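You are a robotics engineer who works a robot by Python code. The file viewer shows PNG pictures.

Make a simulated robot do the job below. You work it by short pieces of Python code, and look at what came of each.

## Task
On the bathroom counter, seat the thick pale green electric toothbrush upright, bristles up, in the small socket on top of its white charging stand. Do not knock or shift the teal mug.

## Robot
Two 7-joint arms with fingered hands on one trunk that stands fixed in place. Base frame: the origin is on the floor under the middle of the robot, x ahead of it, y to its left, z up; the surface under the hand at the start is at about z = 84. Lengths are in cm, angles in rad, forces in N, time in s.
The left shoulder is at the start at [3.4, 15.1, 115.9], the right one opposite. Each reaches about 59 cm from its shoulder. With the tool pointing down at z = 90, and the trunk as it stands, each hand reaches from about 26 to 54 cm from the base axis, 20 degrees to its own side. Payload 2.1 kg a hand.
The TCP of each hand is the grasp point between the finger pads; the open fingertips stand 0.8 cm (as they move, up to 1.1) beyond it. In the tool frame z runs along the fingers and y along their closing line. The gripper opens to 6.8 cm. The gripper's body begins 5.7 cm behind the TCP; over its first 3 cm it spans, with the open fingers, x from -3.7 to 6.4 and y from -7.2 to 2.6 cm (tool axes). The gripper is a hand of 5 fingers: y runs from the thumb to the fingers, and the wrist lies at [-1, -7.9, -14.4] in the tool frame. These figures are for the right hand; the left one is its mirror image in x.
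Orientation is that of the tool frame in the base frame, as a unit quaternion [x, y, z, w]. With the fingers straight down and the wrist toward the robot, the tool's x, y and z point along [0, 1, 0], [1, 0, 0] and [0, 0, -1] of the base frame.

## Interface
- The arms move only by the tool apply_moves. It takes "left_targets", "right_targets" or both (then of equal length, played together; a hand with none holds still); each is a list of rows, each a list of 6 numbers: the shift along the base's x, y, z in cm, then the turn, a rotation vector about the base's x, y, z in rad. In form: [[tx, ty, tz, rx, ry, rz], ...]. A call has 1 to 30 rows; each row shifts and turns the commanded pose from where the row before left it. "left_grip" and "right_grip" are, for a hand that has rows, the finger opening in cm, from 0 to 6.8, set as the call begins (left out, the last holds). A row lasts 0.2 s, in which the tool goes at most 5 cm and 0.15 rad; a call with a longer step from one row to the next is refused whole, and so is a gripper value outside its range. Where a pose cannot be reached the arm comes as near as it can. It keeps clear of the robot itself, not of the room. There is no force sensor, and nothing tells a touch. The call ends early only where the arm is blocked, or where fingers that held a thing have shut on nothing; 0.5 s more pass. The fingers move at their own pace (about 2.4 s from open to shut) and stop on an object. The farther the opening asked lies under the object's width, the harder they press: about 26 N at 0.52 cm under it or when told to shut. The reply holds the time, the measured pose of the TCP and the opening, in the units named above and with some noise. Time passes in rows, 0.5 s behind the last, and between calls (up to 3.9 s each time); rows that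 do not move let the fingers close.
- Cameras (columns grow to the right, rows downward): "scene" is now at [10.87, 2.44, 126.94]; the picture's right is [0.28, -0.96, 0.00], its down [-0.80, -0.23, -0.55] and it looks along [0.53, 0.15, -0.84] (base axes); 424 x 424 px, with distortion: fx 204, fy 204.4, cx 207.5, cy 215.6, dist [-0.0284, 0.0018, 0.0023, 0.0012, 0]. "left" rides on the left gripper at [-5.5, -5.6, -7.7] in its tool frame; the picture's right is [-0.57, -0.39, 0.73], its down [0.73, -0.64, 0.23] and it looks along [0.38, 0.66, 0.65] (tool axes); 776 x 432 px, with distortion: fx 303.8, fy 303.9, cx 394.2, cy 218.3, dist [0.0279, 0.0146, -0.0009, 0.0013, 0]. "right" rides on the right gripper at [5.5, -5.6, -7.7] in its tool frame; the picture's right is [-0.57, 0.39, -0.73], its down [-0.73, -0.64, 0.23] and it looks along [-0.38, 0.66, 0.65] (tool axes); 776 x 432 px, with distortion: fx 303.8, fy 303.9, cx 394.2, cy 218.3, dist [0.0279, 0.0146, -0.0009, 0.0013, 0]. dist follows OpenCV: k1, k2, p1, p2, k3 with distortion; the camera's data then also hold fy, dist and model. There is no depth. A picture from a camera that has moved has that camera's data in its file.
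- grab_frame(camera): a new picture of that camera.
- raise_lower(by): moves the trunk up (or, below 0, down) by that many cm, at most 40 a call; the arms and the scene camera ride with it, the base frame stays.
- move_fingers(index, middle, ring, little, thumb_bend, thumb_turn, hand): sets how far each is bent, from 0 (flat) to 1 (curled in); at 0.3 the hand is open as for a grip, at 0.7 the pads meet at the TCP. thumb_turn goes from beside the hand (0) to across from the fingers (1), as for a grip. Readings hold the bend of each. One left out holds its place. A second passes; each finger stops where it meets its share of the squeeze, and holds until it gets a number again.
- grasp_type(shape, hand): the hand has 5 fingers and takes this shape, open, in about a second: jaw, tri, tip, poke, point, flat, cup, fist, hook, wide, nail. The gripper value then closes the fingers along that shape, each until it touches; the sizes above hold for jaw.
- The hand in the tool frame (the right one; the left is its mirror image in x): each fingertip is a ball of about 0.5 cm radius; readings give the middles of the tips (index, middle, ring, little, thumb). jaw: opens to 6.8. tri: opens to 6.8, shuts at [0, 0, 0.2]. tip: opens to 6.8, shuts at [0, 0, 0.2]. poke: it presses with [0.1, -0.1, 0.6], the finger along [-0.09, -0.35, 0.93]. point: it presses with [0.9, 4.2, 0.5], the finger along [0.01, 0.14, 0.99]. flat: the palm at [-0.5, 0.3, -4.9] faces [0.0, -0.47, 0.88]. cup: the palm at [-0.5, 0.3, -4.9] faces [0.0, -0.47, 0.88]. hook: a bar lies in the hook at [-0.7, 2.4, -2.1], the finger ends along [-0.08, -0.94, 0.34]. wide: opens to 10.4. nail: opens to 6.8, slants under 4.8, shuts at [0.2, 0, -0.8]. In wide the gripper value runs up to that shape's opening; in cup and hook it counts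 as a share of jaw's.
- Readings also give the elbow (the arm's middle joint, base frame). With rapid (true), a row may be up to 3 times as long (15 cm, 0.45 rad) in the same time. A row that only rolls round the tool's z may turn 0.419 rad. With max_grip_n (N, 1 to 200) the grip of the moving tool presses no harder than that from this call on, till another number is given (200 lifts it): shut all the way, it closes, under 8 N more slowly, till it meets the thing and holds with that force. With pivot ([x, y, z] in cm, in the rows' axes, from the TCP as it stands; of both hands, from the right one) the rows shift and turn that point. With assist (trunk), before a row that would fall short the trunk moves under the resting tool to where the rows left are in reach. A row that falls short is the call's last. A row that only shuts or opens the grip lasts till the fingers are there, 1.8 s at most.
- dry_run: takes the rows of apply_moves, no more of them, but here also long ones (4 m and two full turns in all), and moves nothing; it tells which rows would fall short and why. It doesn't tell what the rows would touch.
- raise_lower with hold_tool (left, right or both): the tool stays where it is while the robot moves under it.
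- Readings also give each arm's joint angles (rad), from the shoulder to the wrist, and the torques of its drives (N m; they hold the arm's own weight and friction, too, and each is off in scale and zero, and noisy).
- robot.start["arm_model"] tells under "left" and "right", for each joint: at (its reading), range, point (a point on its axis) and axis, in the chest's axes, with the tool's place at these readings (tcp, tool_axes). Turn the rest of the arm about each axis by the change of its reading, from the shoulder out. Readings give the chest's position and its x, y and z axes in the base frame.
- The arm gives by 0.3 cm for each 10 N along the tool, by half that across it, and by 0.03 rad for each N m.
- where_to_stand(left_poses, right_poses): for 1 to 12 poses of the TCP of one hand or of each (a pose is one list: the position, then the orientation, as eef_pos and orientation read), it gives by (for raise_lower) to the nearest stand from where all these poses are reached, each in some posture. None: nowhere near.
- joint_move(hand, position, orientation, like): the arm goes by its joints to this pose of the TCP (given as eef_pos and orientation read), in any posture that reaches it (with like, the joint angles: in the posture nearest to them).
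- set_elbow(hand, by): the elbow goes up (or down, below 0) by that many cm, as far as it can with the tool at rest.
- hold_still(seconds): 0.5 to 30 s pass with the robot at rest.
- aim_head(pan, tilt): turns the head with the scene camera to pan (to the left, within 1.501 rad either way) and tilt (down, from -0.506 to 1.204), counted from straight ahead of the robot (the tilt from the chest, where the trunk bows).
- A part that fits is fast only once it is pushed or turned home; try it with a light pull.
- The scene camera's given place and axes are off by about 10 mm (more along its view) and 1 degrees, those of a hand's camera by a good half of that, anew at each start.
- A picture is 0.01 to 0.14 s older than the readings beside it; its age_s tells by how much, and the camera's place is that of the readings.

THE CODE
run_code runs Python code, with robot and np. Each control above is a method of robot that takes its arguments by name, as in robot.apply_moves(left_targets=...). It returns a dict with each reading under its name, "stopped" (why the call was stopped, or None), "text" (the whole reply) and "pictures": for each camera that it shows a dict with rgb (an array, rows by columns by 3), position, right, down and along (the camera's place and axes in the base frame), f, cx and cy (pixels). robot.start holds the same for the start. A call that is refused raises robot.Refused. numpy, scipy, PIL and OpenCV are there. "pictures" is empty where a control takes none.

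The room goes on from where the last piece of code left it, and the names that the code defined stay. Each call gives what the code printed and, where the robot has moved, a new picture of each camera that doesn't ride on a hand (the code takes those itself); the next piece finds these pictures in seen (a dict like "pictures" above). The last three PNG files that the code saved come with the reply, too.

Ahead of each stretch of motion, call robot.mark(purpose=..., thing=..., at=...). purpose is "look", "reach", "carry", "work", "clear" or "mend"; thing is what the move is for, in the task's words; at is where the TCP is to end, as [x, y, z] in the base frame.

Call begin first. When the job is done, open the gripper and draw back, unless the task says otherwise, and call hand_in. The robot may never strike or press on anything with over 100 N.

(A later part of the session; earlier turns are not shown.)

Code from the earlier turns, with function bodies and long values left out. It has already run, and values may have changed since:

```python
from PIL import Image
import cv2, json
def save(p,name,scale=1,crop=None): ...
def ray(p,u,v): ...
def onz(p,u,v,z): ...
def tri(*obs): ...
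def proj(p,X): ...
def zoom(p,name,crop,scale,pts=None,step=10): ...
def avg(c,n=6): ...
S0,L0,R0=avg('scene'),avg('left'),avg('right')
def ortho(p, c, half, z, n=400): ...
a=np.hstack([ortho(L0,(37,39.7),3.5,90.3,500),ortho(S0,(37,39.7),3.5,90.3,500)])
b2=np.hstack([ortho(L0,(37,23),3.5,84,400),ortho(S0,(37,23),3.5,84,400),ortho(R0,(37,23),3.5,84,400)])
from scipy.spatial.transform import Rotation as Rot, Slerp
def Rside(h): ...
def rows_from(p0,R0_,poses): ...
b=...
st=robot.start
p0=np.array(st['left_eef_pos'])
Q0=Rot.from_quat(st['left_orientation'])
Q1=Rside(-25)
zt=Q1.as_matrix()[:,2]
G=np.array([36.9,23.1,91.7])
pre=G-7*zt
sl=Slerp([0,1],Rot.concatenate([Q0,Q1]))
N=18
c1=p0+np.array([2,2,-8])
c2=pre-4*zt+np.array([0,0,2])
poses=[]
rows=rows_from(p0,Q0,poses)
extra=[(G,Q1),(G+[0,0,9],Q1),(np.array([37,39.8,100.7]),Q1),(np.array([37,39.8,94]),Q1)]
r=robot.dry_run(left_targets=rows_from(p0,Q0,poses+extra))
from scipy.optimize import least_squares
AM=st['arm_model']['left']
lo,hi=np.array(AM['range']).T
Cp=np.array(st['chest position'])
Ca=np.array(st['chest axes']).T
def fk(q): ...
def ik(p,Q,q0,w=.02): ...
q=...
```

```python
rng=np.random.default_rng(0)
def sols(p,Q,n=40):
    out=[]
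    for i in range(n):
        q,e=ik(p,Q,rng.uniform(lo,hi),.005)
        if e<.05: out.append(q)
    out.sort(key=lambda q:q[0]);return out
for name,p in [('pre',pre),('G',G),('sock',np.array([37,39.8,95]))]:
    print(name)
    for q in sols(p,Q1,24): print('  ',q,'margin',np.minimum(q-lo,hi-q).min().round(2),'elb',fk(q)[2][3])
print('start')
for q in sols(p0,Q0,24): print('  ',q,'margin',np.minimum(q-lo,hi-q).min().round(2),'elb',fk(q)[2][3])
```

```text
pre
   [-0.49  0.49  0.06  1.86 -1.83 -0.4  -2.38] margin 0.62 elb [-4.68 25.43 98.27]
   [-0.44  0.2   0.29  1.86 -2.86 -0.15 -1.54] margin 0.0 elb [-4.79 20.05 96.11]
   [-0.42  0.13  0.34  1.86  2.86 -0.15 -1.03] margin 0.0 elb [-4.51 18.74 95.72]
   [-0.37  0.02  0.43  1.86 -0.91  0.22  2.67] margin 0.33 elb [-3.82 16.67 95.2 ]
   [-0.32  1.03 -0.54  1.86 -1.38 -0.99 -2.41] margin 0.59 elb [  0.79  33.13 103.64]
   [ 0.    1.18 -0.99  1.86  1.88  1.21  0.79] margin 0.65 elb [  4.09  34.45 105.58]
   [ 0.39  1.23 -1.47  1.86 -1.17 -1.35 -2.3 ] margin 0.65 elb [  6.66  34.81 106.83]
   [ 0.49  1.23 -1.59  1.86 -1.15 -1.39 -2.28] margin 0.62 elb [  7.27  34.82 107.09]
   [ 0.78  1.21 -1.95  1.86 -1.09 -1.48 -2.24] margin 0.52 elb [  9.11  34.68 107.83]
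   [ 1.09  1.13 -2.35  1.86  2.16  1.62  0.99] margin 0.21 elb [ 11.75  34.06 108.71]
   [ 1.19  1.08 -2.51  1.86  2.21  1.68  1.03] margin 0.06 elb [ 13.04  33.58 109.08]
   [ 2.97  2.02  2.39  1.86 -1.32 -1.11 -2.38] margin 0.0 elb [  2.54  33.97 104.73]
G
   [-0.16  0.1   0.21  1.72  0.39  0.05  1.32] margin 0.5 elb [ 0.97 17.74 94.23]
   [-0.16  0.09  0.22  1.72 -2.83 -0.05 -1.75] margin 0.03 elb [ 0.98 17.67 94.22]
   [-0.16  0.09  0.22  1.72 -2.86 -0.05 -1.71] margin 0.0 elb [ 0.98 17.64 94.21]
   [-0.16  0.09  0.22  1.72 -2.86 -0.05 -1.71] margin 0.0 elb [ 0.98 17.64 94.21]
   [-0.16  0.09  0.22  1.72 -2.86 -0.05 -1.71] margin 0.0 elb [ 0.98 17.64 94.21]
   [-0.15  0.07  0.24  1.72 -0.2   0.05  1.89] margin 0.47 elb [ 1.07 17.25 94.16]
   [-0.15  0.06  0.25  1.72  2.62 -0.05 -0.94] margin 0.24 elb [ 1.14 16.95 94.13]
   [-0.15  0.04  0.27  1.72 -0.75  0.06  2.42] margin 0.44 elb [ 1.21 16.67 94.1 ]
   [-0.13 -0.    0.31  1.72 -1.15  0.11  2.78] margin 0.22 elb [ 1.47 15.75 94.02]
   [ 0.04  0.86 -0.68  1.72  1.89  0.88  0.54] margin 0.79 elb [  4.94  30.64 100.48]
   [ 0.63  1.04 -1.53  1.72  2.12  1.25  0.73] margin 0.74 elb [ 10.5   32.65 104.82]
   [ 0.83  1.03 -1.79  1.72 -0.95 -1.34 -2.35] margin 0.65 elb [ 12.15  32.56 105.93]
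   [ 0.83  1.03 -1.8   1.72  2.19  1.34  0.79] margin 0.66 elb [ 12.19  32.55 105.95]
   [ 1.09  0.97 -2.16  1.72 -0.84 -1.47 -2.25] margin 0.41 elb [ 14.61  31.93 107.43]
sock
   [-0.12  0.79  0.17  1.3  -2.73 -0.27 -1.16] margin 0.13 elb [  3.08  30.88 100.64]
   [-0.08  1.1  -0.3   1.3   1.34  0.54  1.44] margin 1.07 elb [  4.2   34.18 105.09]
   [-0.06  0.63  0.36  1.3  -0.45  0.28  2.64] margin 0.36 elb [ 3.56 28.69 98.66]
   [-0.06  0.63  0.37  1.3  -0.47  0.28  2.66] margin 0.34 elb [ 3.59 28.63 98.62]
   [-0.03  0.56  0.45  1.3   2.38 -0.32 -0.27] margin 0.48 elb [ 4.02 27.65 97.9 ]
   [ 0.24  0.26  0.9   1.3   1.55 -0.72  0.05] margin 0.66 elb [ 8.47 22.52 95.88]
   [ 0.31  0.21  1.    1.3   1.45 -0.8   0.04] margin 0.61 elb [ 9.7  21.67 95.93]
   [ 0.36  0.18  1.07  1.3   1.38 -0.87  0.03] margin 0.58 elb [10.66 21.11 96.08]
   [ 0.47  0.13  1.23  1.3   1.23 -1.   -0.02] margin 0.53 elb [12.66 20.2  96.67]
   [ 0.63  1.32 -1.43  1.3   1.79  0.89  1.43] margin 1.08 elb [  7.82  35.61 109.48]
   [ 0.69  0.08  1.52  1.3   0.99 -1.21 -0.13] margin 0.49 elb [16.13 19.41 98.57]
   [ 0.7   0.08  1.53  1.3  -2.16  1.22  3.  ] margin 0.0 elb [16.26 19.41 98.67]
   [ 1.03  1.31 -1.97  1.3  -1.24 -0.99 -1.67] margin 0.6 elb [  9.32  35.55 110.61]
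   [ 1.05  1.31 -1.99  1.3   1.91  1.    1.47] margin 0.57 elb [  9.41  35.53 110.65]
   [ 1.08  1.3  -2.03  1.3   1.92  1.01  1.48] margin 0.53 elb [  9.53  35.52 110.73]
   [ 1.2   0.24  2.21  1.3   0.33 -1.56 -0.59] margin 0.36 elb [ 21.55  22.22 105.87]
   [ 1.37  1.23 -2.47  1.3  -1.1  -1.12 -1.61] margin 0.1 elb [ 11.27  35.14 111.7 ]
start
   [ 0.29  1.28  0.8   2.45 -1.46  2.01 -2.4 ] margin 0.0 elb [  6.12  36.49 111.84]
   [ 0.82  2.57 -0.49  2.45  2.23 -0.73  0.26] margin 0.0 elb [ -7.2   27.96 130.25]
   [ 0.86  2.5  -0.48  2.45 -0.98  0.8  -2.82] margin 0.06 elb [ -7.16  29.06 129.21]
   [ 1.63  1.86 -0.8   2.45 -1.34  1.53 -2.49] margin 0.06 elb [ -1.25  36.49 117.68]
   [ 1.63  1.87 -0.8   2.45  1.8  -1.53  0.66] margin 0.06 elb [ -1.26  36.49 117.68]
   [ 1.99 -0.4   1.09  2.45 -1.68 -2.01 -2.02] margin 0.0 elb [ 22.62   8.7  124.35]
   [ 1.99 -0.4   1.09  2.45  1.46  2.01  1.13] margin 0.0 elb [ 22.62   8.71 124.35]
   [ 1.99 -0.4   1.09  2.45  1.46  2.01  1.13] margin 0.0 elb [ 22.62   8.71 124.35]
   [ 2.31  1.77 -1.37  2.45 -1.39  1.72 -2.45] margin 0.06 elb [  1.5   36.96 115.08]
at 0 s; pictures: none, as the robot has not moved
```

```python
qs=np.array(st['left_joint angles'])
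qg,e=ik(pre,Q1,np.array([-.1,1.1,-.8,1.86,1.85,1.1,.77]));print(qg,e)
for s in np.linspace(0,1,17):
    q=qs+(qg-qs)*s;p,Q,pts=fk(q);print(round(s,2),p,'z',Q.as_matrix()[:,2],'x',Q.as_matrix()[:,0],'elb',pts[3],'wr',pts[5])
```

```text
[-0.14  1.14 -0.81  1.86  1.84  1.13  0.76] 1.6689948863937156e-06
0.0 [ 20.36  24.88 113.63] z [ 0. -0. -1.] x [-0.  1. -0.] elb [ -4.89  34.54 121.9 ] wr [ 12.44  25.87 128.01]
0.06 [ 22.74  23.21 113.27] z [ 0.04 -0.12 -0.99] x [ 0.06  0.99 -0.12] elb [ -3.29  35.13 121.98] wr [ 14.34  26.39 127.05]
0.12 [ 24.94  21.61 112.9 ] z [ 0.07 -0.25 -0.96] x [ 0.1   0.96 -0.25] elb [ -1.71  35.63 121.81] wr [ 16.18  26.85 125.79]
0.19 [ 26.96  20.17 112.49] z [ 0.1  -0.38 -0.92] x [ 0.13  0.92 -0.37] elb [ -0.19  36.06 121.4 ] wr [ 17.9   27.27 124.24]
0.25 [ 28.85  18.96 112.02] z [ 0.12 -0.5  -0.85] x [ 0.15  0.86 -0.49] elb [  1.23  36.4  120.76] wr [ 19.47  27.61 122.4 ]
0.31 [ 30.6   18.04 111.45] z [ 0.15 -0.61 -0.77] x [ 0.16  0.79 -0.6 ] elb [  2.52  36.66 119.92] wr [ 20.84  27.89 120.3 ]
0.38 [ 32.21  17.44 110.74] z [ 0.19 -0.71 -0.68] x [ 0.15  0.71 -0.69] elb [  3.65  36.84 118.89] wr [ 21.96  28.09 117.95]
0.44 [ 33.66  17.19 109.82] z [ 0.23 -0.78 -0.58] x [ 0.14  0.62 -0.77] elb [  4.6   36.94 117.7 ] wr [ 22.81  28.21 115.4 ]
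0.5 [ 34.92  17.28 108.67] z [ 0.29 -0.83 -0.47] x [ 0.12  0.52 -0.84] elb [  5.35  36.95 116.37] wr [ 23.33  28.24 112.67]
0.56 [ 35.92  17.7  107.24] z [ 0.36 -0.86 -0.37] x [ 0.1   0.43 -0.9 ] elb [  5.88  36.88 114.94] wr [ 23.51  28.18 109.82]
0.62 [ 36.61  18.43 105.54] z [ 0.44 -0.86 -0.28] x [ 0.08  0.34 -0.94] elb [  6.17  36.73 113.43] wr [ 23.32  28.03 106.89]
0.69 [ 36.91  19.41 103.56] z [ 0.52 -0.83 -0.19] x [ 0.06  0.26 -0.97] elb [  6.22  36.49 111.9 ] wr [ 22.75  27.77 103.93]
0.75 [ 36.75  20.59 101.35] z [ 0.61 -0.79 -0.12] x [ 0.04  0.18 -0.98] elb [  6.02  36.17 110.36] wr [ 21.79  27.41 101.  ]
0.81 [36.07 21.92 98.97] z [ 0.69 -0.72 -0.07] x [ 0.02  0.11 -0.99] elb [  5.58  35.77 108.86] wr [20.43 26.96 98.16]
0.88 [34.82 23.32 96.5 ] z [ 0.77 -0.63 -0.03] x [ 0.01  0.06 -1.  ] elb [  4.9   35.29 107.43] wr [18.7  26.39 95.46]
0.94 [32.99 24.72 94.04] z [ 0.85 -0.53 -0.01] x [ 0.01  0.02 -1.  ] elb [  4.    34.73 106.11] wr [16.61 25.73 92.96]
1.0 [30.56 26.06 91.7 ] z [ 0.91 -0.42  0.  ] x [ 0. -0. -1.] elb [  2.9   34.1  104.93] wr [14.18 24.96 90.71]
at 0 s; pictures: none, as the robot has not moved
```

```python
def path1(N=20,c1o=(4,0,-4),c2o=(-3,0.5,5),end=pre):
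    out=[]
    Qa=fk(qs)[1];Qb=fk(qg)[1]
    for i in range(1,N+1):
        t=i/N;s=0.6*t+0.4*(3*t*t-2*t**3)
        c1=p0+np.array(c1o);c2=end+np.array(c2o)
        p=(1-s)**3*p0+3*(1-s)**2*s*c1+3*(1-s)*s*s*c2+s**3*end
        Qj=fk(qs+(qg-qs)*s)[1]
        Q=Slerp([0,1],Rot.concatenate([sl(s),Qj]))(mix)
        out.append((p,Q))
    return out
for mix in [1,0.6,0.3]:
    ps=path1();rows=rows_from(p0,Q0,ps)
    print(mix,np.linalg.norm(np.array(rows)[:,3:],axis=1).max())
    print(robot.dry_run(left_targets=rows_from(p0,Q0,ps+extra))['text'])
    q=qs
    for k,(p,Q) in enumerate(ps+extra):
        q,e=ik(p,Q,q);pts=fk(q)[2]
        if k%2: print(p,q,round(e,2),'elb',pts[3],'wr',pts[5])
```

```text
1 0.1325668524376951
left hand would fall short: row 14, 15, 16, 17, 18, 19, 20, 21, 22, 23, 24 (row 14: joint 2, 3 at its end (1 is at the shoulder); short by 1.2 cm and 0.105 rad; another posture of the arm reaches the last pose; with assist the robot looks for a place from which the rows are in reach)
left fingertips at the last pose, as now bent (base frame): [[38.6, 43.0, 94.4], [38.7, 43.1, 93.3], [38.4, 43.2, 92.2], [37.2, 43.5, 91.2], [35.2, 36.1, 94.0]]
[ 21.67  25.18 112.62] [ 1.31  2.12 -0.76  2.41  1.95 -1.09  0.43] 0.0 elb [ -5.41  34.63 120.77] wr [ 13.21  28.65 126.29]
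[ 22.68  25.26 111.03] [ 1.41  2.14 -1.03  2.35  2.06 -0.91  0.24] 0.0 elb [ -5.97  34.67 119.39] wr [ 13.74  31.61 123.29]
[ 23.78  25.4  108.83] [ 1.52  2.13 -1.36  2.27  2.23 -0.76  0.  ] 0.0 elb [ -5.96  34.92 117.54] wr [ 14.31  34.39 118.82]
[ 24.93  25.59 106.09] [ 1.7   2.11 -1.74  2.17  2.46 -0.64 -0.26] 0.0 elb [ -5.58  35.13 114.91] wr [ 14.63  36.29 113.15]
[ 26.07  25.8  103.03] [ 1.98  2.12 -2.17  2.06  2.68 -0.57 -0.49] 0.0 elb [ -5.29  34.73 111.25] wr [ 14.48  36.76 107.03]
[27.16 25.99 99.92] [ 2.28  2.25 -2.53  1.98  2.78 -0.51 -0.6 ] 0.0 elb [ -5.46  33.   106.74] wr [ 13.96  35.68 101.38]
[28.19 26.12 97.06] [ 2.52  2.57 -2.57  1.95  2.3  -0.55 -0.19] 1.48 elb [ -6.09  28.12 100.95] wr [13.07 34.36 98.35]
[29.12 26.17 94.67] [ 2.46  2.57 -2.57  1.99  2.27 -0.38 -0.06] 4.67 elb [ -7.05  28.12 101.61] wr [12.18 33.79 98.35]
[29.92 26.14 92.88] [ 2.41  2.57 -2.57  2.05  1.99 -0.22  0.3 ] 7.24 elb [ -7.69  28.12 102.09] wr [11.77 32.96 98.82]
[30.56 26.06 91.7 ] [ 2.39  2.57 -2.57  2.11  1.25 -0.16  1.08] 9.16 elb [ -8.03  28.12 102.37] wr [11.66 32.19 99.4 ]
[ 36.9  23.1 100.7] [ 2.7   2.57 -2.57  2.3   0.67 -0.53  1.68] 8.62 elb [-3.28 28.12 99.51] wr [ 16.06  29.42 105.61]
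[37.  39.8 94. ] [ 2.97  2.57 -2.57  1.44  2.02 -0.37  0.14] 3.8 elb [ 1.27 28.12 98.35] wr [17.68 39.87 96.  ]
0.6 0.12483316232153861
left hand would fall short: row 14, 15, 16, 17, 18, 19, 20, 21, 22, 23, 24 (row 14: joint 2, 3 at its end (1 is at the shoulder); short by 1.1 cm and 0.07 rad; another posture of the arm reaches the last pose; with assist the robot looks for a place from which the rows are in reach)
left fingertips at the last pose, as now bent (base frame): [[38.6, 43.0, 94.4], [38.7, 43.1, 93.3], [38.4, 43.2, 92.2], [37.2, 43.5, 91.2], [35.2, 36.1, 94.0]]
[ 21.67  25.18 112.62] [ 1.29  2.13 -0.73  2.44  1.9  -1.09  0.51] 0.0 elb [ -5.51  34.52 121.04] wr [ 13.01  28.02 126.31]
[ 22.68  25.26 111.03] [ 1.37  2.17 -0.98  2.42  1.94 -0.89  0.42] 0.0 elb [ -6.45  34.31 120.02] wr [ 13.15  30.22 123.49]
[ 23.78  25.4  108.83] [ 1.44  2.19 -1.27  2.39  2.   -0.66  0.3 ] 0.0 elb [ -6.96  34.28 118.67] wr [ 13.25  32.31 119.39]
[ 24.93  25.59 106.09] [ 1.57  2.18 -1.63  2.33  2.12 -0.45  0.12] 0.0 elb [ -6.99  34.46 116.38] wr [ 13.21  33.76 114.22]
[ 26.07  25.8  103.03] [ 1.87  2.19 -2.07  2.26  2.27 -0.33 -0.08] 0.0 elb [ -6.97  34.12 112.22] wr [ 13.01  34.15 108.52]
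[27.16 25.99 99.92] [ 2.2   2.32 -2.45  2.16  2.33 -0.27 -0.21] 0.0 elb [ -7.13  32.14 106.87] wr [ 12.78  33.33 103.01]
[28.19 26.12 97.06] [ 2.44  2.57 -2.57  2.09  2.04 -0.35  0.02] 1.31 elb [ -7.29  28.12 101.78] wr [12.43 32.49 99.56]
[29.12 26.17 94.67] [ 2.41  2.57 -2.57  2.07  2.01 -0.26  0.16] 4.58 elb [ -7.65  28.12 102.06] wr [11.93 32.67 99.14]
[29.92 26.14 92.88] [ 2.4   2.57 -2.57  2.09  1.75 -0.19  0.52] 7.22 elb [ -7.89  28.12 102.25] wr [11.71 32.5  99.17]
[30.56 26.06 91.7 ] [ 2.39  2.57 -2.57  2.11  1.25 -0.16  1.08] 9.16 elb [ -8.03  28.12 102.37] wr [11.66 32.19 99.4 ]
[ 36.9  23.1 100.7] [ 2.7   2.57 -2.57  2.3   0.67 -0.53  1.68] 8.62 elb [-3.28 28.12 99.51] wr [ 16.06  29.42 105.61]
[37.  39.8 94. ] [ 2.97  2.57 -2.57  1.44  2.02 -0.37  0.14] 3.8 elb [ 1.27 28.12 98.35] wr [17.68 39.87 96.  ]
0.3 0.11840340808267893
every row is in reach
left fingertips at the last pose, as now bent (base frame): [[38.6, 43.0, 94.4], [38.7, 43.1, 93.3], [38.4, 43.2, 92.2], [37.2, 43.5, 91.2], [35.2, 36.1, 94.0]]
[ 21.67  25.18 112.62] [ 1.28  2.13 -0.71  2.46  1.87 -1.09  0.57] 0.0 elb [ -5.54  34.45 121.25] wr [ 12.88  27.55 126.32]
[ 22.68  25.26 111.03] [ 1.34  2.18 -0.93  2.47  1.84 -0.88  0.57] 0.0 elb [ -6.65  34.1  120.5 ] wr [ 12.81  29.14 123.6 ]
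[ 23.78  25.4  108.83] [ 1.37  2.22 -1.2   2.48  1.78 -0.62  0.58] 0.0 elb [ -7.4   33.86 119.72] wr [ 12.66  30.64 119.74]
[ 24.93  25.59 106.09] [ 1.38  2.21 -1.49  2.46  1.69 -0.31  0.61] 0.0 elb [ -7.32  34.05 118.93] wr [ 12.45  31.68 114.9 ]
[ 26.07  25.8  103.03] [ 1.21  2.12 -1.69  2.39  1.78  0.13  0.53] 0.0 elb [ -5.18  35.01 119.45] wr [ 12.26  31.96 109.49]
[27.16 25.99 99.92] [ 1.23  1.95 -1.96  2.29  1.74  0.48  0.59] 0.0 elb [ -2.42  36.23 117.35] wr [ 12.2   31.38 104.11]
[28.19 26.12 97.06] [ 1.2   1.72 -2.15  2.17  1.79  0.87  0.68] 0.0 elb [  1.71  36.98 115.14] wr [12.38 30.06 99.29]
[29.12 26.17 94.67] [ 1.11  1.48 -2.22  2.05  1.89  1.2   0.78] 0.0 elb [  5.99  36.64 112.63] wr [12.83 28.33 95.4 ]
[29.92 26.14 92.88] [ 1.01  1.3  -2.2   1.94  2.01  1.42  0.87] 0.0 elb [  8.84  35.56 110.16] wr [13.48 26.52 92.56]
[30.56 26.06 91.7 ] [ 0.94  1.18 -2.16  1.86  2.1   1.55  0.94] 0.0 elb [ 10.39  34.44 108.28] wr [14.18 24.96 90.71]
[ 36.9  23.1 100.7] [ 1.24  1.27 -1.99  2.14  2.39  1.33  0.58] 0.0 elb [ 10.89  35.28 111.7 ] wr [20.52 22.   99.71]
[37.  39.8 94. ] [ 1.04  1.26 -2.04  1.24  1.92  1.03  1.51] 0.0 elb [ 10.08  35.15 110.01] wr [20.62 38.7  93.01]
at 0 s; pictures: scene
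```

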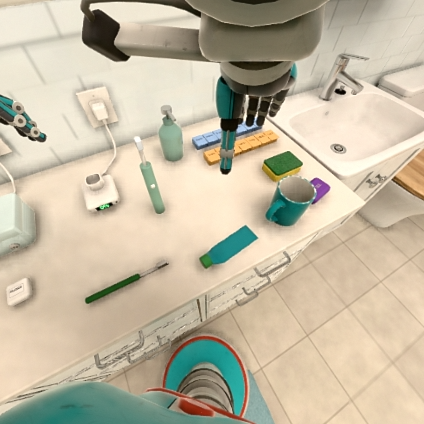

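```python
for c1o in [(4,0,-4),(6,0,-4),(8,0,-4),(6,2,-2),(6,0,-8),(8,2,-6)]:
    line=[]
    for mix in [0,.15,.3,.45]:
        ps=path1(c1o=c1o)
        t=robot.dry_run(left_targets=rows_from(p0,Q0,ps+extra))['text']
        q=qs;m=9
        for p,Q in ps: q,e=ik(p,Q,q)
        line.append(('ok' if t.startswith('every') else t[28:42],q[[0,2,4,5]].round(1).tolist()))
    print(c1o,line)
```

```text
(4, 0, -4) [('row 4, 5, 6, 7', [2.4, -2.6, 1.3, -0.2]), ('row 5, 6, 7, 8', [2.4, -2.6, 1.3, -0.2]), ('ok', [0.9, -2.2, 2.1, 1.5]), ('row 14, 15, 16', [2.4, -2.6, 1.3, -0.2])]
(6, 0, -4) [('row 5, 6, 7, 8', [2.4, -2.6, 1.3, -0.2]), ('ok', [2.4, -2.6, 1.3, -0.2]), ('ok', [0.8, -2.0, 2.1, 1.5]), ('row 14, 15, 16', [2.4, -2.6, 1.3, -0.2])]
(8, 0, -4) [('row 6, 7, 8, 9', [2.4, -2.6, 1.3, -0.2]), ('ok', [2.4, -2.6, 1.3, -0.2]), ('ok', [2.4, -2.6, 1.3, -0.2]), ('row 14, 15, 16', [2.4, -2.6, 1.3, -0.2])]
(6, 2, -2) [('row 14, 15, 16', [2.4, -2.6, 1.3, -0.2]), ('ok', [2.4, -2.6, 1.3, -0.2]), ('ok', [1.0, -2.3, 2.1, 1.6]), ('row 14, 15, 16', [2.4, -2.6, 1.3, -0.2])]
(6, 0, -8) [('row 3, 4, 5, 6', [2.4, -2.6, 1.3, -0.2]), ('row 5, 6 (row ', [2.4, -2.6, 1.3, -0.2]), ('ok', [2.3, -2.6, -0.7, 0.1]), ('row 14, 15, 16', [2.4, -2.6, 1.3, -0.2])]
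(8, 2, -6) [('row 13, 14, 15', [2.4, -2.6, 1.3, -0.2]), ('row 13, 14, 15', [2.4, -2.6, 1.3, -0.2]), ('ok', [0.9, -2.1, 2.1, 1.5]), ('row 14, 15, 16', [2.4, -2.6, 1.3, -0.2])]
at 0 s; pictures: scene
```

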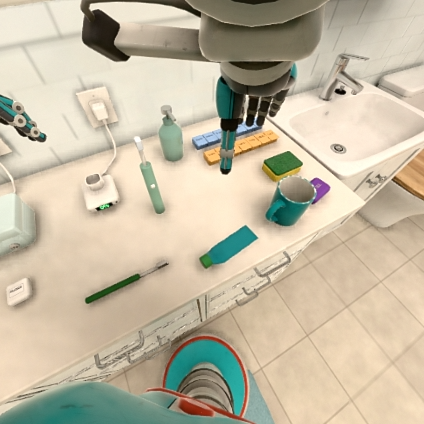

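```python
mix=.25;ps=path1(c1o=(6.5,0.5,-3))
t=robot.dry_run(left_targets=rows_from(p0,Q0,ps+extra))['text'];print(t[:60])
assert t.startswith('every')
def show(r):
    print(r['stopped'],{k:r[k] for k in r if k.startswith('left') or k.startswith('chest') or k=='time_s'})
robot.mark(purpose='reach',thing='pale green electric toothbrush',at=[float(v) for v in G])
r=robot.apply_moves(left_targets=rows_from(p0,Q0,ps[:12]));show(r);print(r['text'][:300])
cmd=ps[11];print(cmd[0],cmd[1].as_quat())
L1=avg('left');S1=avg('scene');rd1=r
save(L1,'l.png',1.5)
```

```text
every row is in reach
left fingertips at the last pose, as n
None {'time_s': 3.8, 'left_eef_pos': [27.59, 26.05, 100.23], 'left_orientation': [0.434, 0.743, -0.144, 0.489], 'left_gripper_width': 6.78, 'left_shape': 'jaw', 'left_bend': [0.3, 0.3, 0.3, 0.3, 0.3, 0.97], 'left_fingertips': [[-0.36, 3.8, 0.26], [0.73, 3.9, 0.31], [1.75, 3.87, 0.03], [2.79, 3.74, -1.2], [0.03, -3.86, 0.09]], 'left_joint angles': [2.089, 2.292, -2.4, 2.33, 0.817, -0.141, 1.292], 'left_joint torques': [-0.29, -1.07, 1.56, 1.23, -0.13, 0.2, -0.02], 'left_elbow': [-7.53, 32.38, 108.59], "left joints allow a turn about the tool's z of": [6.283, -2.793], 'chest position': [1.64, 0.19, 116.01], 'chest axes': [[0.9978, -0.0001, -0.0658], [0.0, 1.0, -0.0018], [0.0658, 0.0018, 0.9978]]}
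time_s: 3.8
left_eef_pos: [27.59, 26.05, 100.23]
left_orientation: [0.434, 0.743, -0.144, 0.489]
left_gripper_width: 6.78
left_shape: jaw
left_bend: [0.3, 0.3, 0.3, 0.3, 0.3, 0.97]
left_fingertips: [[-0.36, 3.8, 0.26], [0.73, 3.9, 0.31], [1.75, 3.87, 0.03], [2.79, 3.74, -1.2], [0.03, -3.86, 0.09]]
l
[ 27.84  26.12 100.19] [ 0.43  0.74 -0.14  0.49]
at 4 s; pictures: scene, l.png
```

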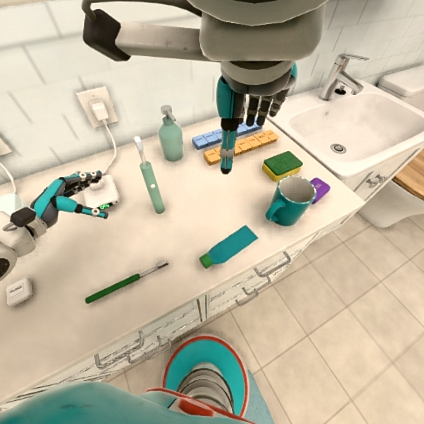

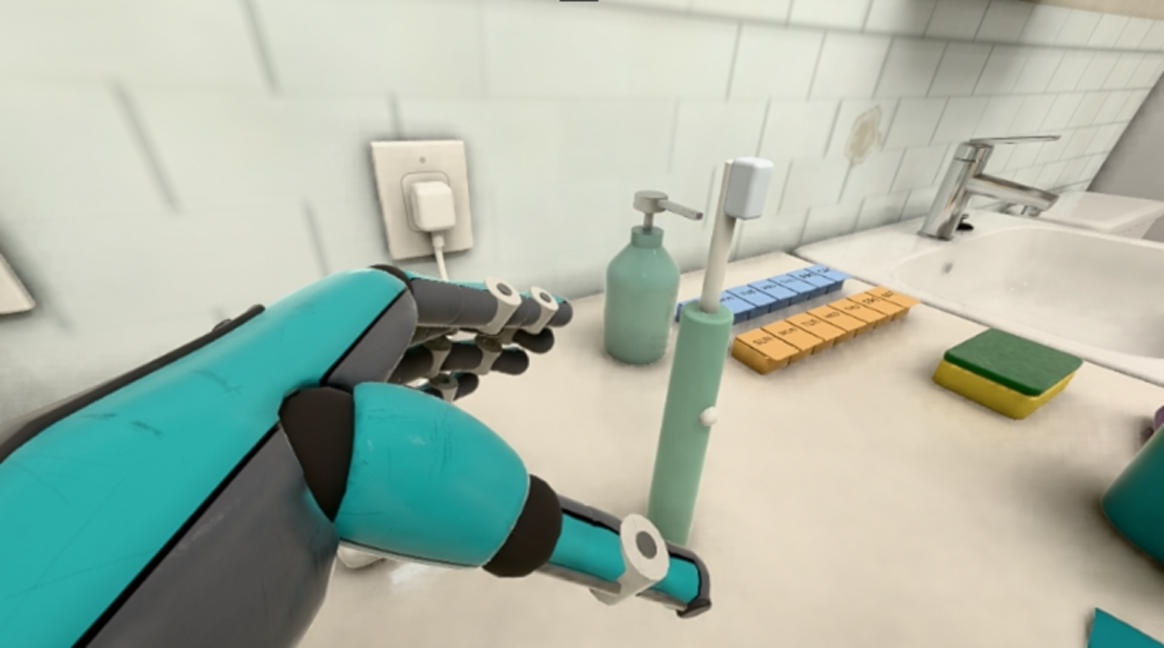

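```python
print(robot.dry_run(left_targets=rows_from(*cmd,ps[12:]+extra))['text'])
q=np.array(r['left_joint angles'])
for p,Q in ps[12:]+extra:
    q,e=ik(p,Q,q);print(p,q,round(e,2))
for q in sols(*cmd,40): print('  ',q,'margin',np.minimum(q-lo,hi-q).min().round(2),'elb',fk(q)[2][3])
```

```text
left hand would fall short: row 2, 3, 4, 5, 6, 7, 8, 9, 10, 11, 12 (row 2: joint 3 at its end (1 is at the shoulder); short by 1.5 cm and 0.105 rad; another posture of the arm reaches the last pose; with assist the robot looks for a place from which the rows are in reach)
left fingertips at the last pose, as now bent (base frame): [[38.6, 43.0, 94.5], [38.7, 43.1, 93.4], [38.4, 43.2, 92.3], [37.2, 43.5, 91.3], [35.2, 36.1, 94.1]]
[28.21 26.17 98.66] [ 2.13  2.23 -2.57  2.24 -0.86 -0.12  3.  ] 0.04
[28.58 26.19 97.22] [ 2.14  2.27 -2.57  2.23 -0.81 -0.11  3.  ] 1.92
[28.93 26.2  95.9 ] [ 2.4   2.57 -2.57  2.16  1.49 -0.23  0.59] 3.05
[29.28 26.2  94.74] [ 2.39  2.57 -2.57  2.14  1.53 -0.21  0.6 ] 4.59
[29.62 26.18 93.73] [ 2.39  2.57 -2.57  2.12  1.53 -0.19  0.67] 5.99
[29.95 26.14 92.9 ] [ 2.39  2.57 -2.57  2.11  1.47 -0.17  0.78] 7.22
[30.27 26.1  92.22] [ 2.39  2.57 -2.57  2.11  1.37 -0.16  0.92] 8.28
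[30.56 26.06 91.7 ] [ 2.39  2.57 -2.57  2.11  1.25 -0.16  1.08] 9.16
[36.9 23.1 91.7] [ 2.62  2.57 -2.57  2.09  1.11 -0.42  1.2 ] 12.99
[ 36.9  23.1 100.7] [ 2.7   2.57 -2.57  2.3   0.67 -0.53  1.68] 8.62
[ 37.   39.8 100.7] [ 2.97  2.52 -2.57  1.64  1.53 -0.28  0.72] 1.43
[37.  39.8 94. ] [ 2.97  2.57 -2.57  1.44  2.02 -0.37  0.14] 3.8
   [-1.1   0.93  0.74  2.3  -2.86  0.09 -1.27] margin 0.0 elb [ -6.74  33.55 109.59]
   [-1.04  0.88  0.73  2.3  -2.4   0.13 -1.76] margin 0.11 elb [ -7.02  33.02 108.6 ]
   [-1.02  0.87  0.72  2.3   0.86 -0.14  1.25] margin 0.13 elb [ -7.12  32.78 108.19]
   [-0.99  0.84  0.71  2.3   0.97 -0.17  1.12] margin 0.16 elb [ -7.23  32.48 107.66]
   [-0.53  0.42  0.74  2.3  -1.85  0.73 -2.6 ] margin 0.22 elb [-5.85 25.47 98.88]
   [-0.51  0.39  0.75  2.3  -1.85  0.76 -2.61] margin 0.22 elb [-5.6  25.06 98.5 ]
   [-0.35  0.24  0.82  2.3  -1.88  0.98 -2.7 ] margin 0.22 elb [-3.35 22.12 96.2 ]
   [-0.25  0.16  0.86  2.3   1.24 -1.11  0.4 ] margin 0.21 elb [-1.67 20.41 95.19]
   [ 0.39  1.92 -1.29  2.3   1.85  0.76  0.64] margin 0.21 elb [  2.29  36.39 121.13]
   [ 0.42  1.92 -1.31  2.3   1.85  0.75  0.64] margin 0.21 elb [  2.12  36.41 121.02]
   [ 0.45 -0.22  1.34  2.3   0.94 -1.87  0.01] margin 0.14 elb [12.18 12.79 95.92]
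   [ 0.47  1.92 -1.35  2.3   1.85  0.73  0.63] margin 0.21 elb [  1.84  36.44 120.82]
   [ 0.55  1.91 -1.41  2.3  -1.29 -0.7  -2.52] margin 0.21 elb [  1.35  36.48 120.48]
   [ 0.62 -0.24  1.47  2.3   0.83 -2.01 -0.11] margin 0.0 elb [15.09 12.23 97.55]
   [ 0.62 -0.24  1.47  2.3   0.83 -2.01 -0.11] margin 0.0 elb [15.09 12.23 97.55]
   [ 0.88  1.91 -1.67  2.3  -1.3  -0.59 -2.58] margin 0.21 elb [ -0.39  36.5  119.06]
   [ 1.13  1.93 -1.85  2.3   1.85  0.51  0.52] margin 0.21 elb [ -1.63  36.39 117.86]
   [ 1.2   1.93 -1.91  2.3  -1.28 -0.48 -2.64] margin 0.21 elb [ -2.01  36.33 117.47]
   [ 1.94  2.16 -2.36  2.3  -0.57 -0.11  2.75] margin 0.21 elb [ -6.21  34.25 111.02]
   [ 2.04  2.22 -2.4   2.3  -2.86  0.09 -1.27] margin 0.0 elb [ -6.74  33.55 109.59]
   [2.07 0.44 2.41 2.3  2.2  1.87 1.16] margin 0.14 elb [ 21.34  26.   122.24]
   [ 2.11  2.26 -2.42  2.3   0.79 -0.13  1.33] margin 0.15 elb [ -7.06  32.94 108.46]
   [ 2.12  2.27 -2.42  2.3  -2.3   0.14 -1.87] margin 0.15 elb [ -7.11  32.82 108.24]
   [ 2.22  2.35 -2.44  2.3  -2.01  0.23 -2.2 ] margin 0.13 elb [ -7.42  31.73 106.44]
   [ 2.3   2.42 -2.44  2.3  -1.92  0.32 -2.34] margin 0.12 elb [ -7.5   30.69 104.89]
   [ 2.55  0.88  2.42  2.3  -1.18 -1.33 -2.27] margin 0.15 elb [ 12.54  32.95 124.79]
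   [2.69 0.97 2.37 2.3  1.93 1.21 0.82] margin 0.19 elb [ 10.36  34.04 124.51]
   [2.97 1.1  2.23 2.3  1.89 1.02 0.74] margin 0.0 elb [  6.79  35.41 123.49]
   [ 2.97  1.1   2.23  2.3  -1.26 -1.02 -2.4 ] margin 0.0 elb [  6.79  35.41 123.5 ]
at 4 s; pictures: scene
```

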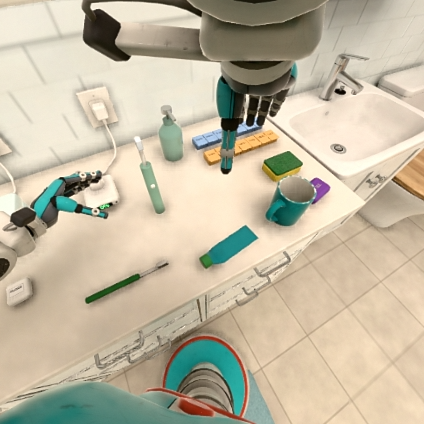

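```python
qn=np.array(r['left_joint angles'])
for tgt,like in [(pre,[.6,1.23,-1.7,1.86,2.03,1.42,.87]),(pre+[-.5,.25,1.5],[1.,1.25,-2.2,1.9,2.1,1.5,.9]),(pre+[-1,.5,3],[1.,1.35,-2.2,1.95,2.0,1.35,.85])]:
    qg2,e=ik(tgt,Q1,np.array(like));print(tgt,qg2,e)
    for s in np.linspace(0,1,11):
        q=qn+(qg2-qn)*s;p,Q,pts=fk(q);M=Q.as_matrix()
        print('  ',round(s,2),p,'fing',p+M@[0,4.8,.7],'thumb',p+M@[0,-4.4,.7],'elb',pts[3],'wr',pts[5])
```

```text
[30.56 26.06 91.7 ] [ 0.59  1.23 -1.71  1.86  2.01  1.42  0.87] 6.608574816950109e-07
   0.0 [ 27.3   25.79 100.4 ] fing [ 31.49  28.13 101.09] thumb [24.27 22.79 99.12] elb [ -7.63  32.6  108.47] wr [ 12.27  30.86 104.76]
   0.1 [ 27.29  25.8  100.73] fing [ 31.6   27.9  101.44] thumb [24.1  22.95 99.46] elb [ -6.71  33.96 110.92] wr [ 12.53  31.83 104.75]
   0.2 [ 27.65  25.64 101.1 ] fing [ 32.03  27.58 101.83] thumb [24.36 22.9  99.86] elb [ -5.22  35.09 112.94] wr [ 13.09  32.49 104.54]
   0.3 [ 28.32  25.37 101.36] fing [ 32.74  27.22 102.13] thumb [ 24.99  22.66 100.17] elb [ -3.3   35.97 114.41] wr [ 13.88  32.79 104.03]
   0.4 [ 29.21  25.05 101.39] fing [ 33.62  26.91 102.18] thumb [ 25.89  22.29 100.27] elb [ -1.11  36.58 115.22] wr [ 14.76  32.72 103.13]
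   0.5 [ 30.2   24.76 101.07] fing [ 34.55  26.75 101.86] thumb [ 26.97  21.87 100.05] elb [  1.17  36.93 115.34] wr [ 15.59  32.27 101.8 ]
   0.6 [ 31.14  24.58 100.3 ] fing [ 35.38  26.83 101.05] thumb [28.07 21.48 99.42] elb [  3.35  37.02 114.77] wr [ 16.2   31.45 100.05]
   0.7 [31.86 24.6  98.99] fing [35.9  27.21 99.63] thumb [29.05 21.22 98.3 ] elb [  5.25  36.84 113.57] wr [16.46 30.28 97.95]
   0.8 [32.16 24.86 97.11] fing [35.89 27.93 97.58] thumb [29.73 21.16 96.65] elb [  6.71  36.41 111.84] wr [16.26 28.78 95.6 ]
   0.9 [31.8  25.37 94.65] fing [35.08 28.93 94.89] thumb [29.9  21.34 94.43] elb [  7.62  35.72 109.71] wr [15.51 26.99 93.14]
   1.0 [30.56 26.06 91.7 ] fing [33.22 30.11 91.7 ] thumb [29.33 21.77 91.7 ] elb [  7.88  34.79 107.34] wr [14.18 24.96 90.71]
[30.06 26.31 93.2 ] [ 1.    1.25 -2.19  1.95  2.09  1.54  0.91] 1.5724569096329969e-06
   0.0 [ 27.3   25.79 100.4 ] fing [ 31.49  28.13 101.09] thumb [24.27 22.79 99.12] elb [ -7.63  32.6  108.47] wr [ 12.27  30.86 104.76]
   0.1 [ 27.4   24.91 100.86] fing [ 31.73  26.99 101.54] thumb [24.19 22.05 99.68] elb [ -6.57  33.89 110.39] wr [ 12.67  31.3  104.4 ]
   0.2 [ 27.68  24.26 101.31] fing [ 32.08  26.19 101.98] thumb [ 24.38  21.47 100.23] elb [ -5.13  34.97 112.02] wr [ 13.17  31.56 103.87]
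   0.3 [ 28.16  23.87 101.62] fing [ 32.57  25.77 102.27] thumb [ 24.84  21.06 100.67] elb [ -3.37  35.83 113.28] wr [ 13.72  31.6  103.14]
   0.4 [ 28.81  23.75 101.69] fing [ 33.19  25.74 102.3 ] thumb [ 25.54  20.83 100.88] elb [ -1.38  36.46 114.11] wr [ 14.27  31.42 102.18]
   0.5 [ 29.56  23.86 101.39] fing [ 33.85  26.06 101.94] thumb [ 26.42  20.77 100.74] elb [  0.73  36.85 114.46] wr [ 14.75  31.   100.97]
   0.6 [ 30.29  24.19 100.65] fing [ 34.43  26.68 101.1 ] thumb [ 27.36  20.87 100.17] elb [  2.86  36.99 114.34] wr [15.08 30.34 99.53]
   0.7 [30.87 24.66 99.42] fing [34.77 27.52 99.76] thumb [28.23 21.09 99.12] elb [  4.91  36.89 113.73] wr [15.2  29.43 97.88]
   0.8 [31.12 25.23 97.72] fing [34.71 28.49 97.92] thumb [28.87 21.38 97.57] elb [  6.78  36.54 112.68] wr [15.04 28.27 96.07]
   0.9 [30.89 25.8  95.61] fing [34.07 29.47 95.68] thumb [29.12 21.72 95.57] elb [  8.36  35.95 111.23] wr [14.55 26.86 94.15]
   1.0 [30.06 26.31 93.2 ] fing [32.72 30.36 93.2 ] thumb [28.83 22.02 93.2 ] elb [  9.59  35.13 109.46] wr [13.68 25.21 92.21]
[29.56 26.56 94.7 ] [ 1.    1.33 -2.16  2.04  2.06  1.5   0.87] 6.24103848060374e-06
   0.0 [ 27.3   25.79 100.4 ] fing [ 31.49  28.13 101.09] thumb [24.27 22.79 99.12] elb [ -7.63  32.6  108.47] wr [ 12.27  30.86 104.76]
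   0.1 [ 27.31  24.84 100.99] fing [ 31.64  26.92 101.7 ] thumb [24.11 21.99 99.78] elb [ -6.72  33.8  110.35] wr [ 12.56  31.22 104.48]
   0.2 [ 27.49  24.13 101.57] fing [ 31.89  26.05 102.29] thumb [ 24.2   21.34 100.45] elb [ -5.45  34.82 111.96] wr [ 12.96  31.4  104.05]
   0.3 [ 27.86  23.68 102.03] fing [ 32.27  25.57 102.75] thumb [ 24.55  20.87 101.01] elb [ -3.87  35.66 113.24] wr [ 13.41  31.4  103.43]
   0.4 [ 28.4   23.51 102.25] fing [ 32.77  25.49 102.95] thumb [ 25.14  20.6  101.36] elb [ -2.08  36.29 114.12] wr [ 13.86  31.19 102.6 ]
   0.5 [ 29.04  23.6  102.13] fing [ 33.32  25.79 102.78] thumb [ 25.9   20.53 101.4 ] elb [ -0.15  36.73 114.58] wr [ 14.25  30.77 101.54]
   0.6 [ 29.69  23.94 101.58] fing [ 33.83  26.42 102.13] thumb [ 26.76  20.64 101.02] elb [  1.82  36.96 114.59] wr [ 14.52  30.14 100.27]
   0.7 [ 30.23  24.47 100.54] fing [ 34.13  27.32 100.96] thumb [ 27.58  20.91 100.16] elb [  3.74  36.98 114.16] wr [14.6  29.29 98.8 ]
   0.8 [30.48 25.14 99.01] fing [34.07 28.39 99.27] thumb [28.22 21.3  98.8 ] elb [  5.51  36.79 113.31] wr [14.43 28.22 97.18]
   0.9 [30.3  25.86 97.02] fing [33.48 29.53 97.14] thumb [28.52 21.78 96.96] elb [  7.05  36.39 112.07] wr [13.97 26.94 95.46]
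   1.0 [29.56 26.56 94.7 ] fing [32.22 30.61 94.7 ] thumb [28.33 22.27 94.7 ] elb [  8.29  35.79 110.51] wr [13.18 25.46 93.71]
at 4 s; pictures: none, as the robot has not moved
```

```python
tgt=pre+np.array([-.7,.35,2.])
qg2,e=ik(tgt,Q1,np.array([.8,1.3,-1.93,1.98,2.03,1.46,.87]));print(qg2,e)
robot.mark(purpose='reach',thing='pale green electric toothbrush',at=[float(v) for v in G])
r=robot.joint_move(hand='left',position=[float(v) for v in tgt],orientation=[float(v) for v in Q1.as_quat()],like=[float(v) for v in qg2]);show(r)
cmd=(tgt,Q1);print(tgt,Q1.as_quat())
L2=avg('left');S2=avg('scene');rd2=r
save(L2,'l.png',1.5)
print(robot.dry_run(left_targets=rows_from(*cmd,extra))['text'])
```

```text
[ 0.79  1.31 -1.94  1.98  2.04  1.46  0.87] 3.1727236181508516e-07
None {'time_s': 6.2, 'left_eef_pos': [29.86, 26.49, 93.67], 'left_orientation': [0.153, 0.69, -0.154, 0.691], 'left_gripper_width': 6.78, 'left_shape': 'jaw', 'left_bend': [0.3, 0.3, 0.3, 0.3, 0.3, 0.97], 'left_fingertips': [[-0.36, 3.8, 0.26], [0.73, 3.9, 0.31], [1.75, 3.87, 0.03], [2.79, 3.67, -1.26], [0.03, -3.86, 0.09]], 'left_joint angles': [0.703, 1.316, -1.852, 1.99, 2.016, 1.464, 0.855], 'left_joint torques': [2.47, 2.46, 0.84, 0.9, -0.37, 0.13, 0.01], 'left_elbow': [7.61, 35.72, 109.2], 'chest position': [1.72, 0.15, 116.07], 'chest axes': [[0.9978, -0.0001, -0.0663], [0.0, 1.0, -0.0018], [0.0663, 0.0018, 0.9978]]}
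[29.86 26.41 93.7 ] [ 0.15  0.69 -0.15  0.69]
every row is in reach
left fingertips at the last pose, as now bent (base frame): [[38.8, 43.2, 94.4], [38.9, 43.2, 93.3], [38.6, 43.3, 92.2], [37.4, 43.7, 91.2], [35.4, 36.2, 94.0]]
at 6 s; pictures: scene, l.png
```

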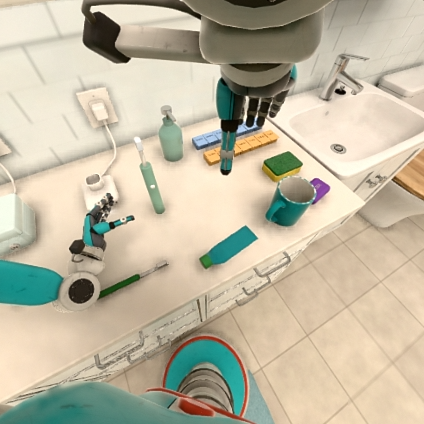

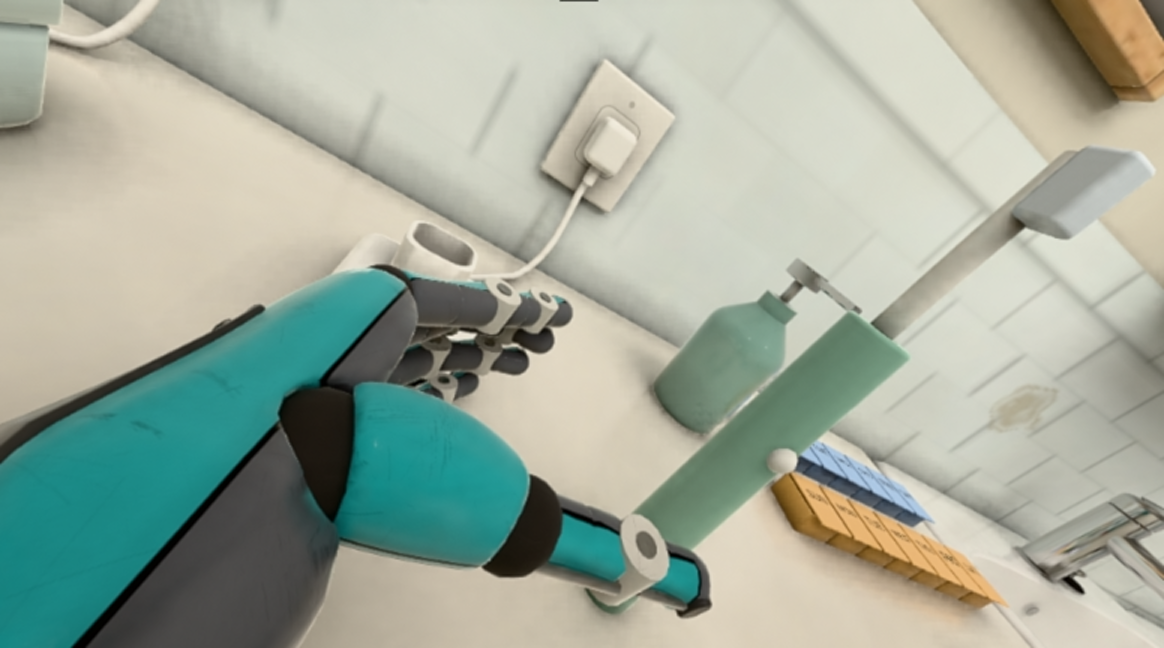

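```python
zoom(L2,'a.png',(250,30,460,200),5)
zoom(L2,'b.png',(490,85,776,330),4)
zoom(L1,'c.png',(390,95,560,300),5)
```

```text
at 6 s; pictures: a.png, b.png, c.png
```

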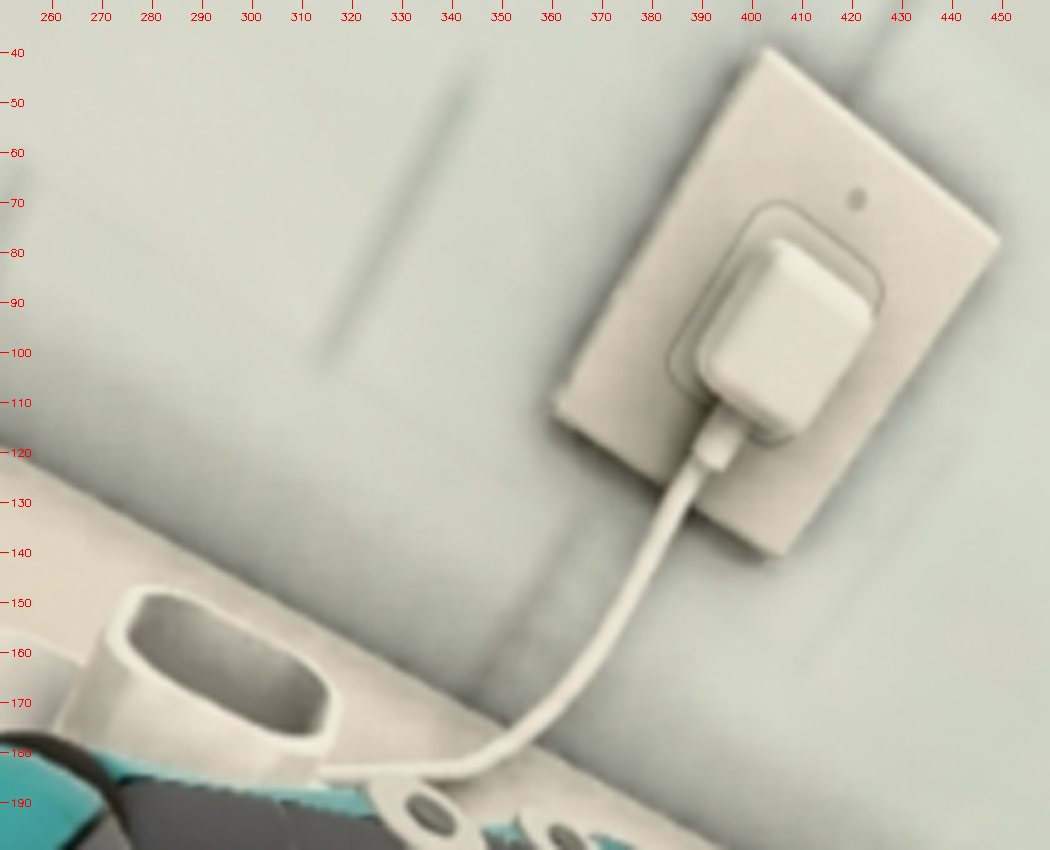

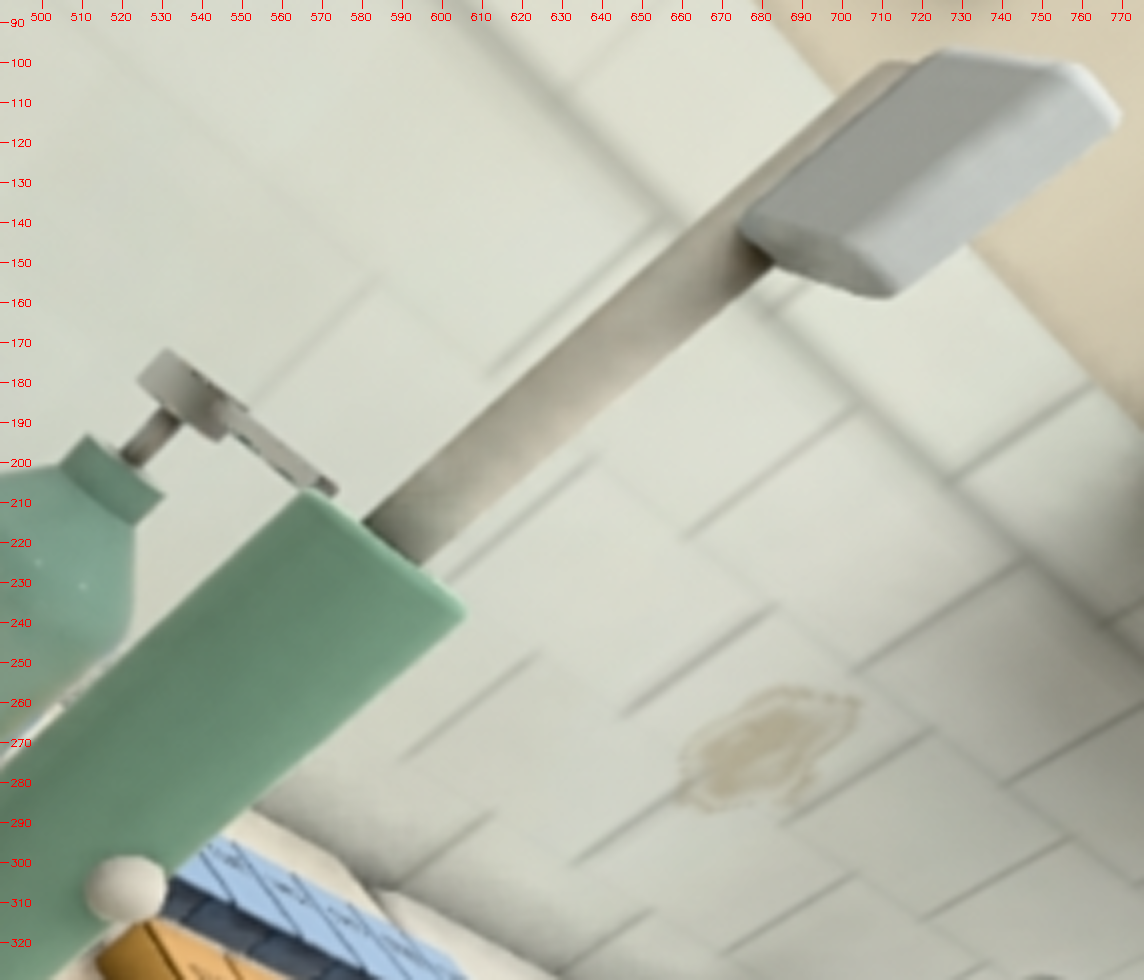

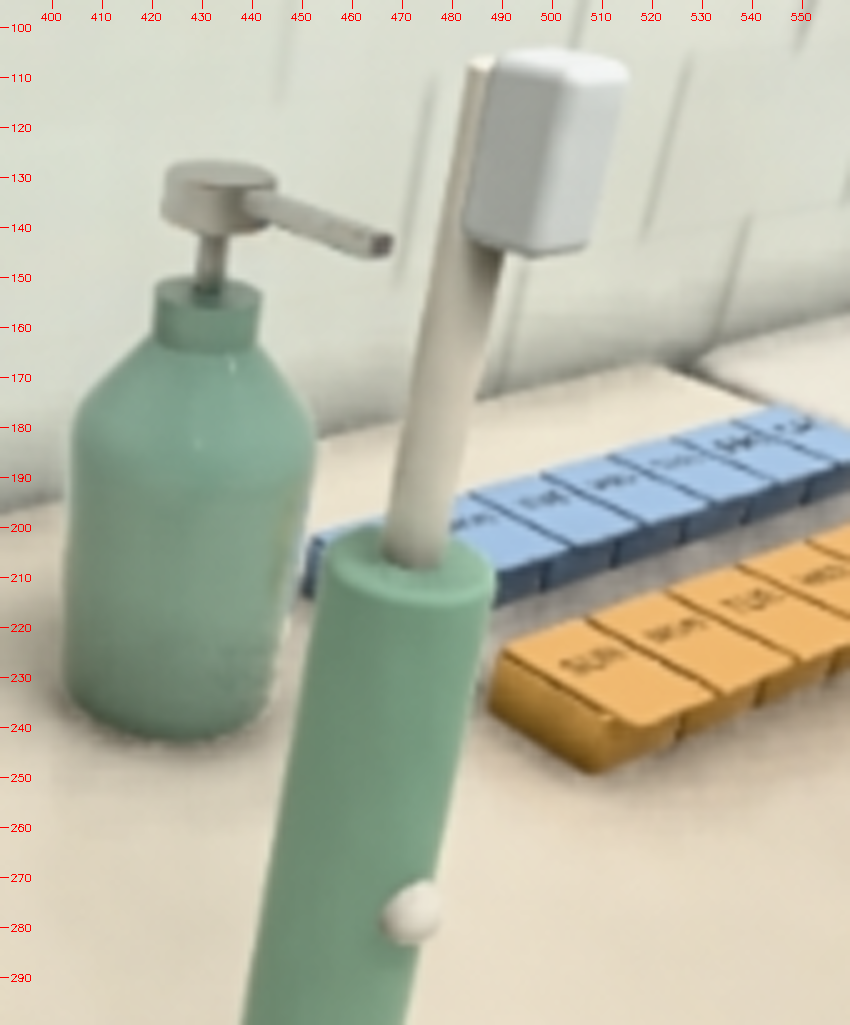

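```python
zoom(L1,'a.png',(235,80,400,275),5)
zoom(S2,'b.png',(65,75,190,260),6)
zoom(L0,'c.png',(345,50,490,140),7)
```

```text
at 6 s; pictures: a.png, b.png, c.png
```

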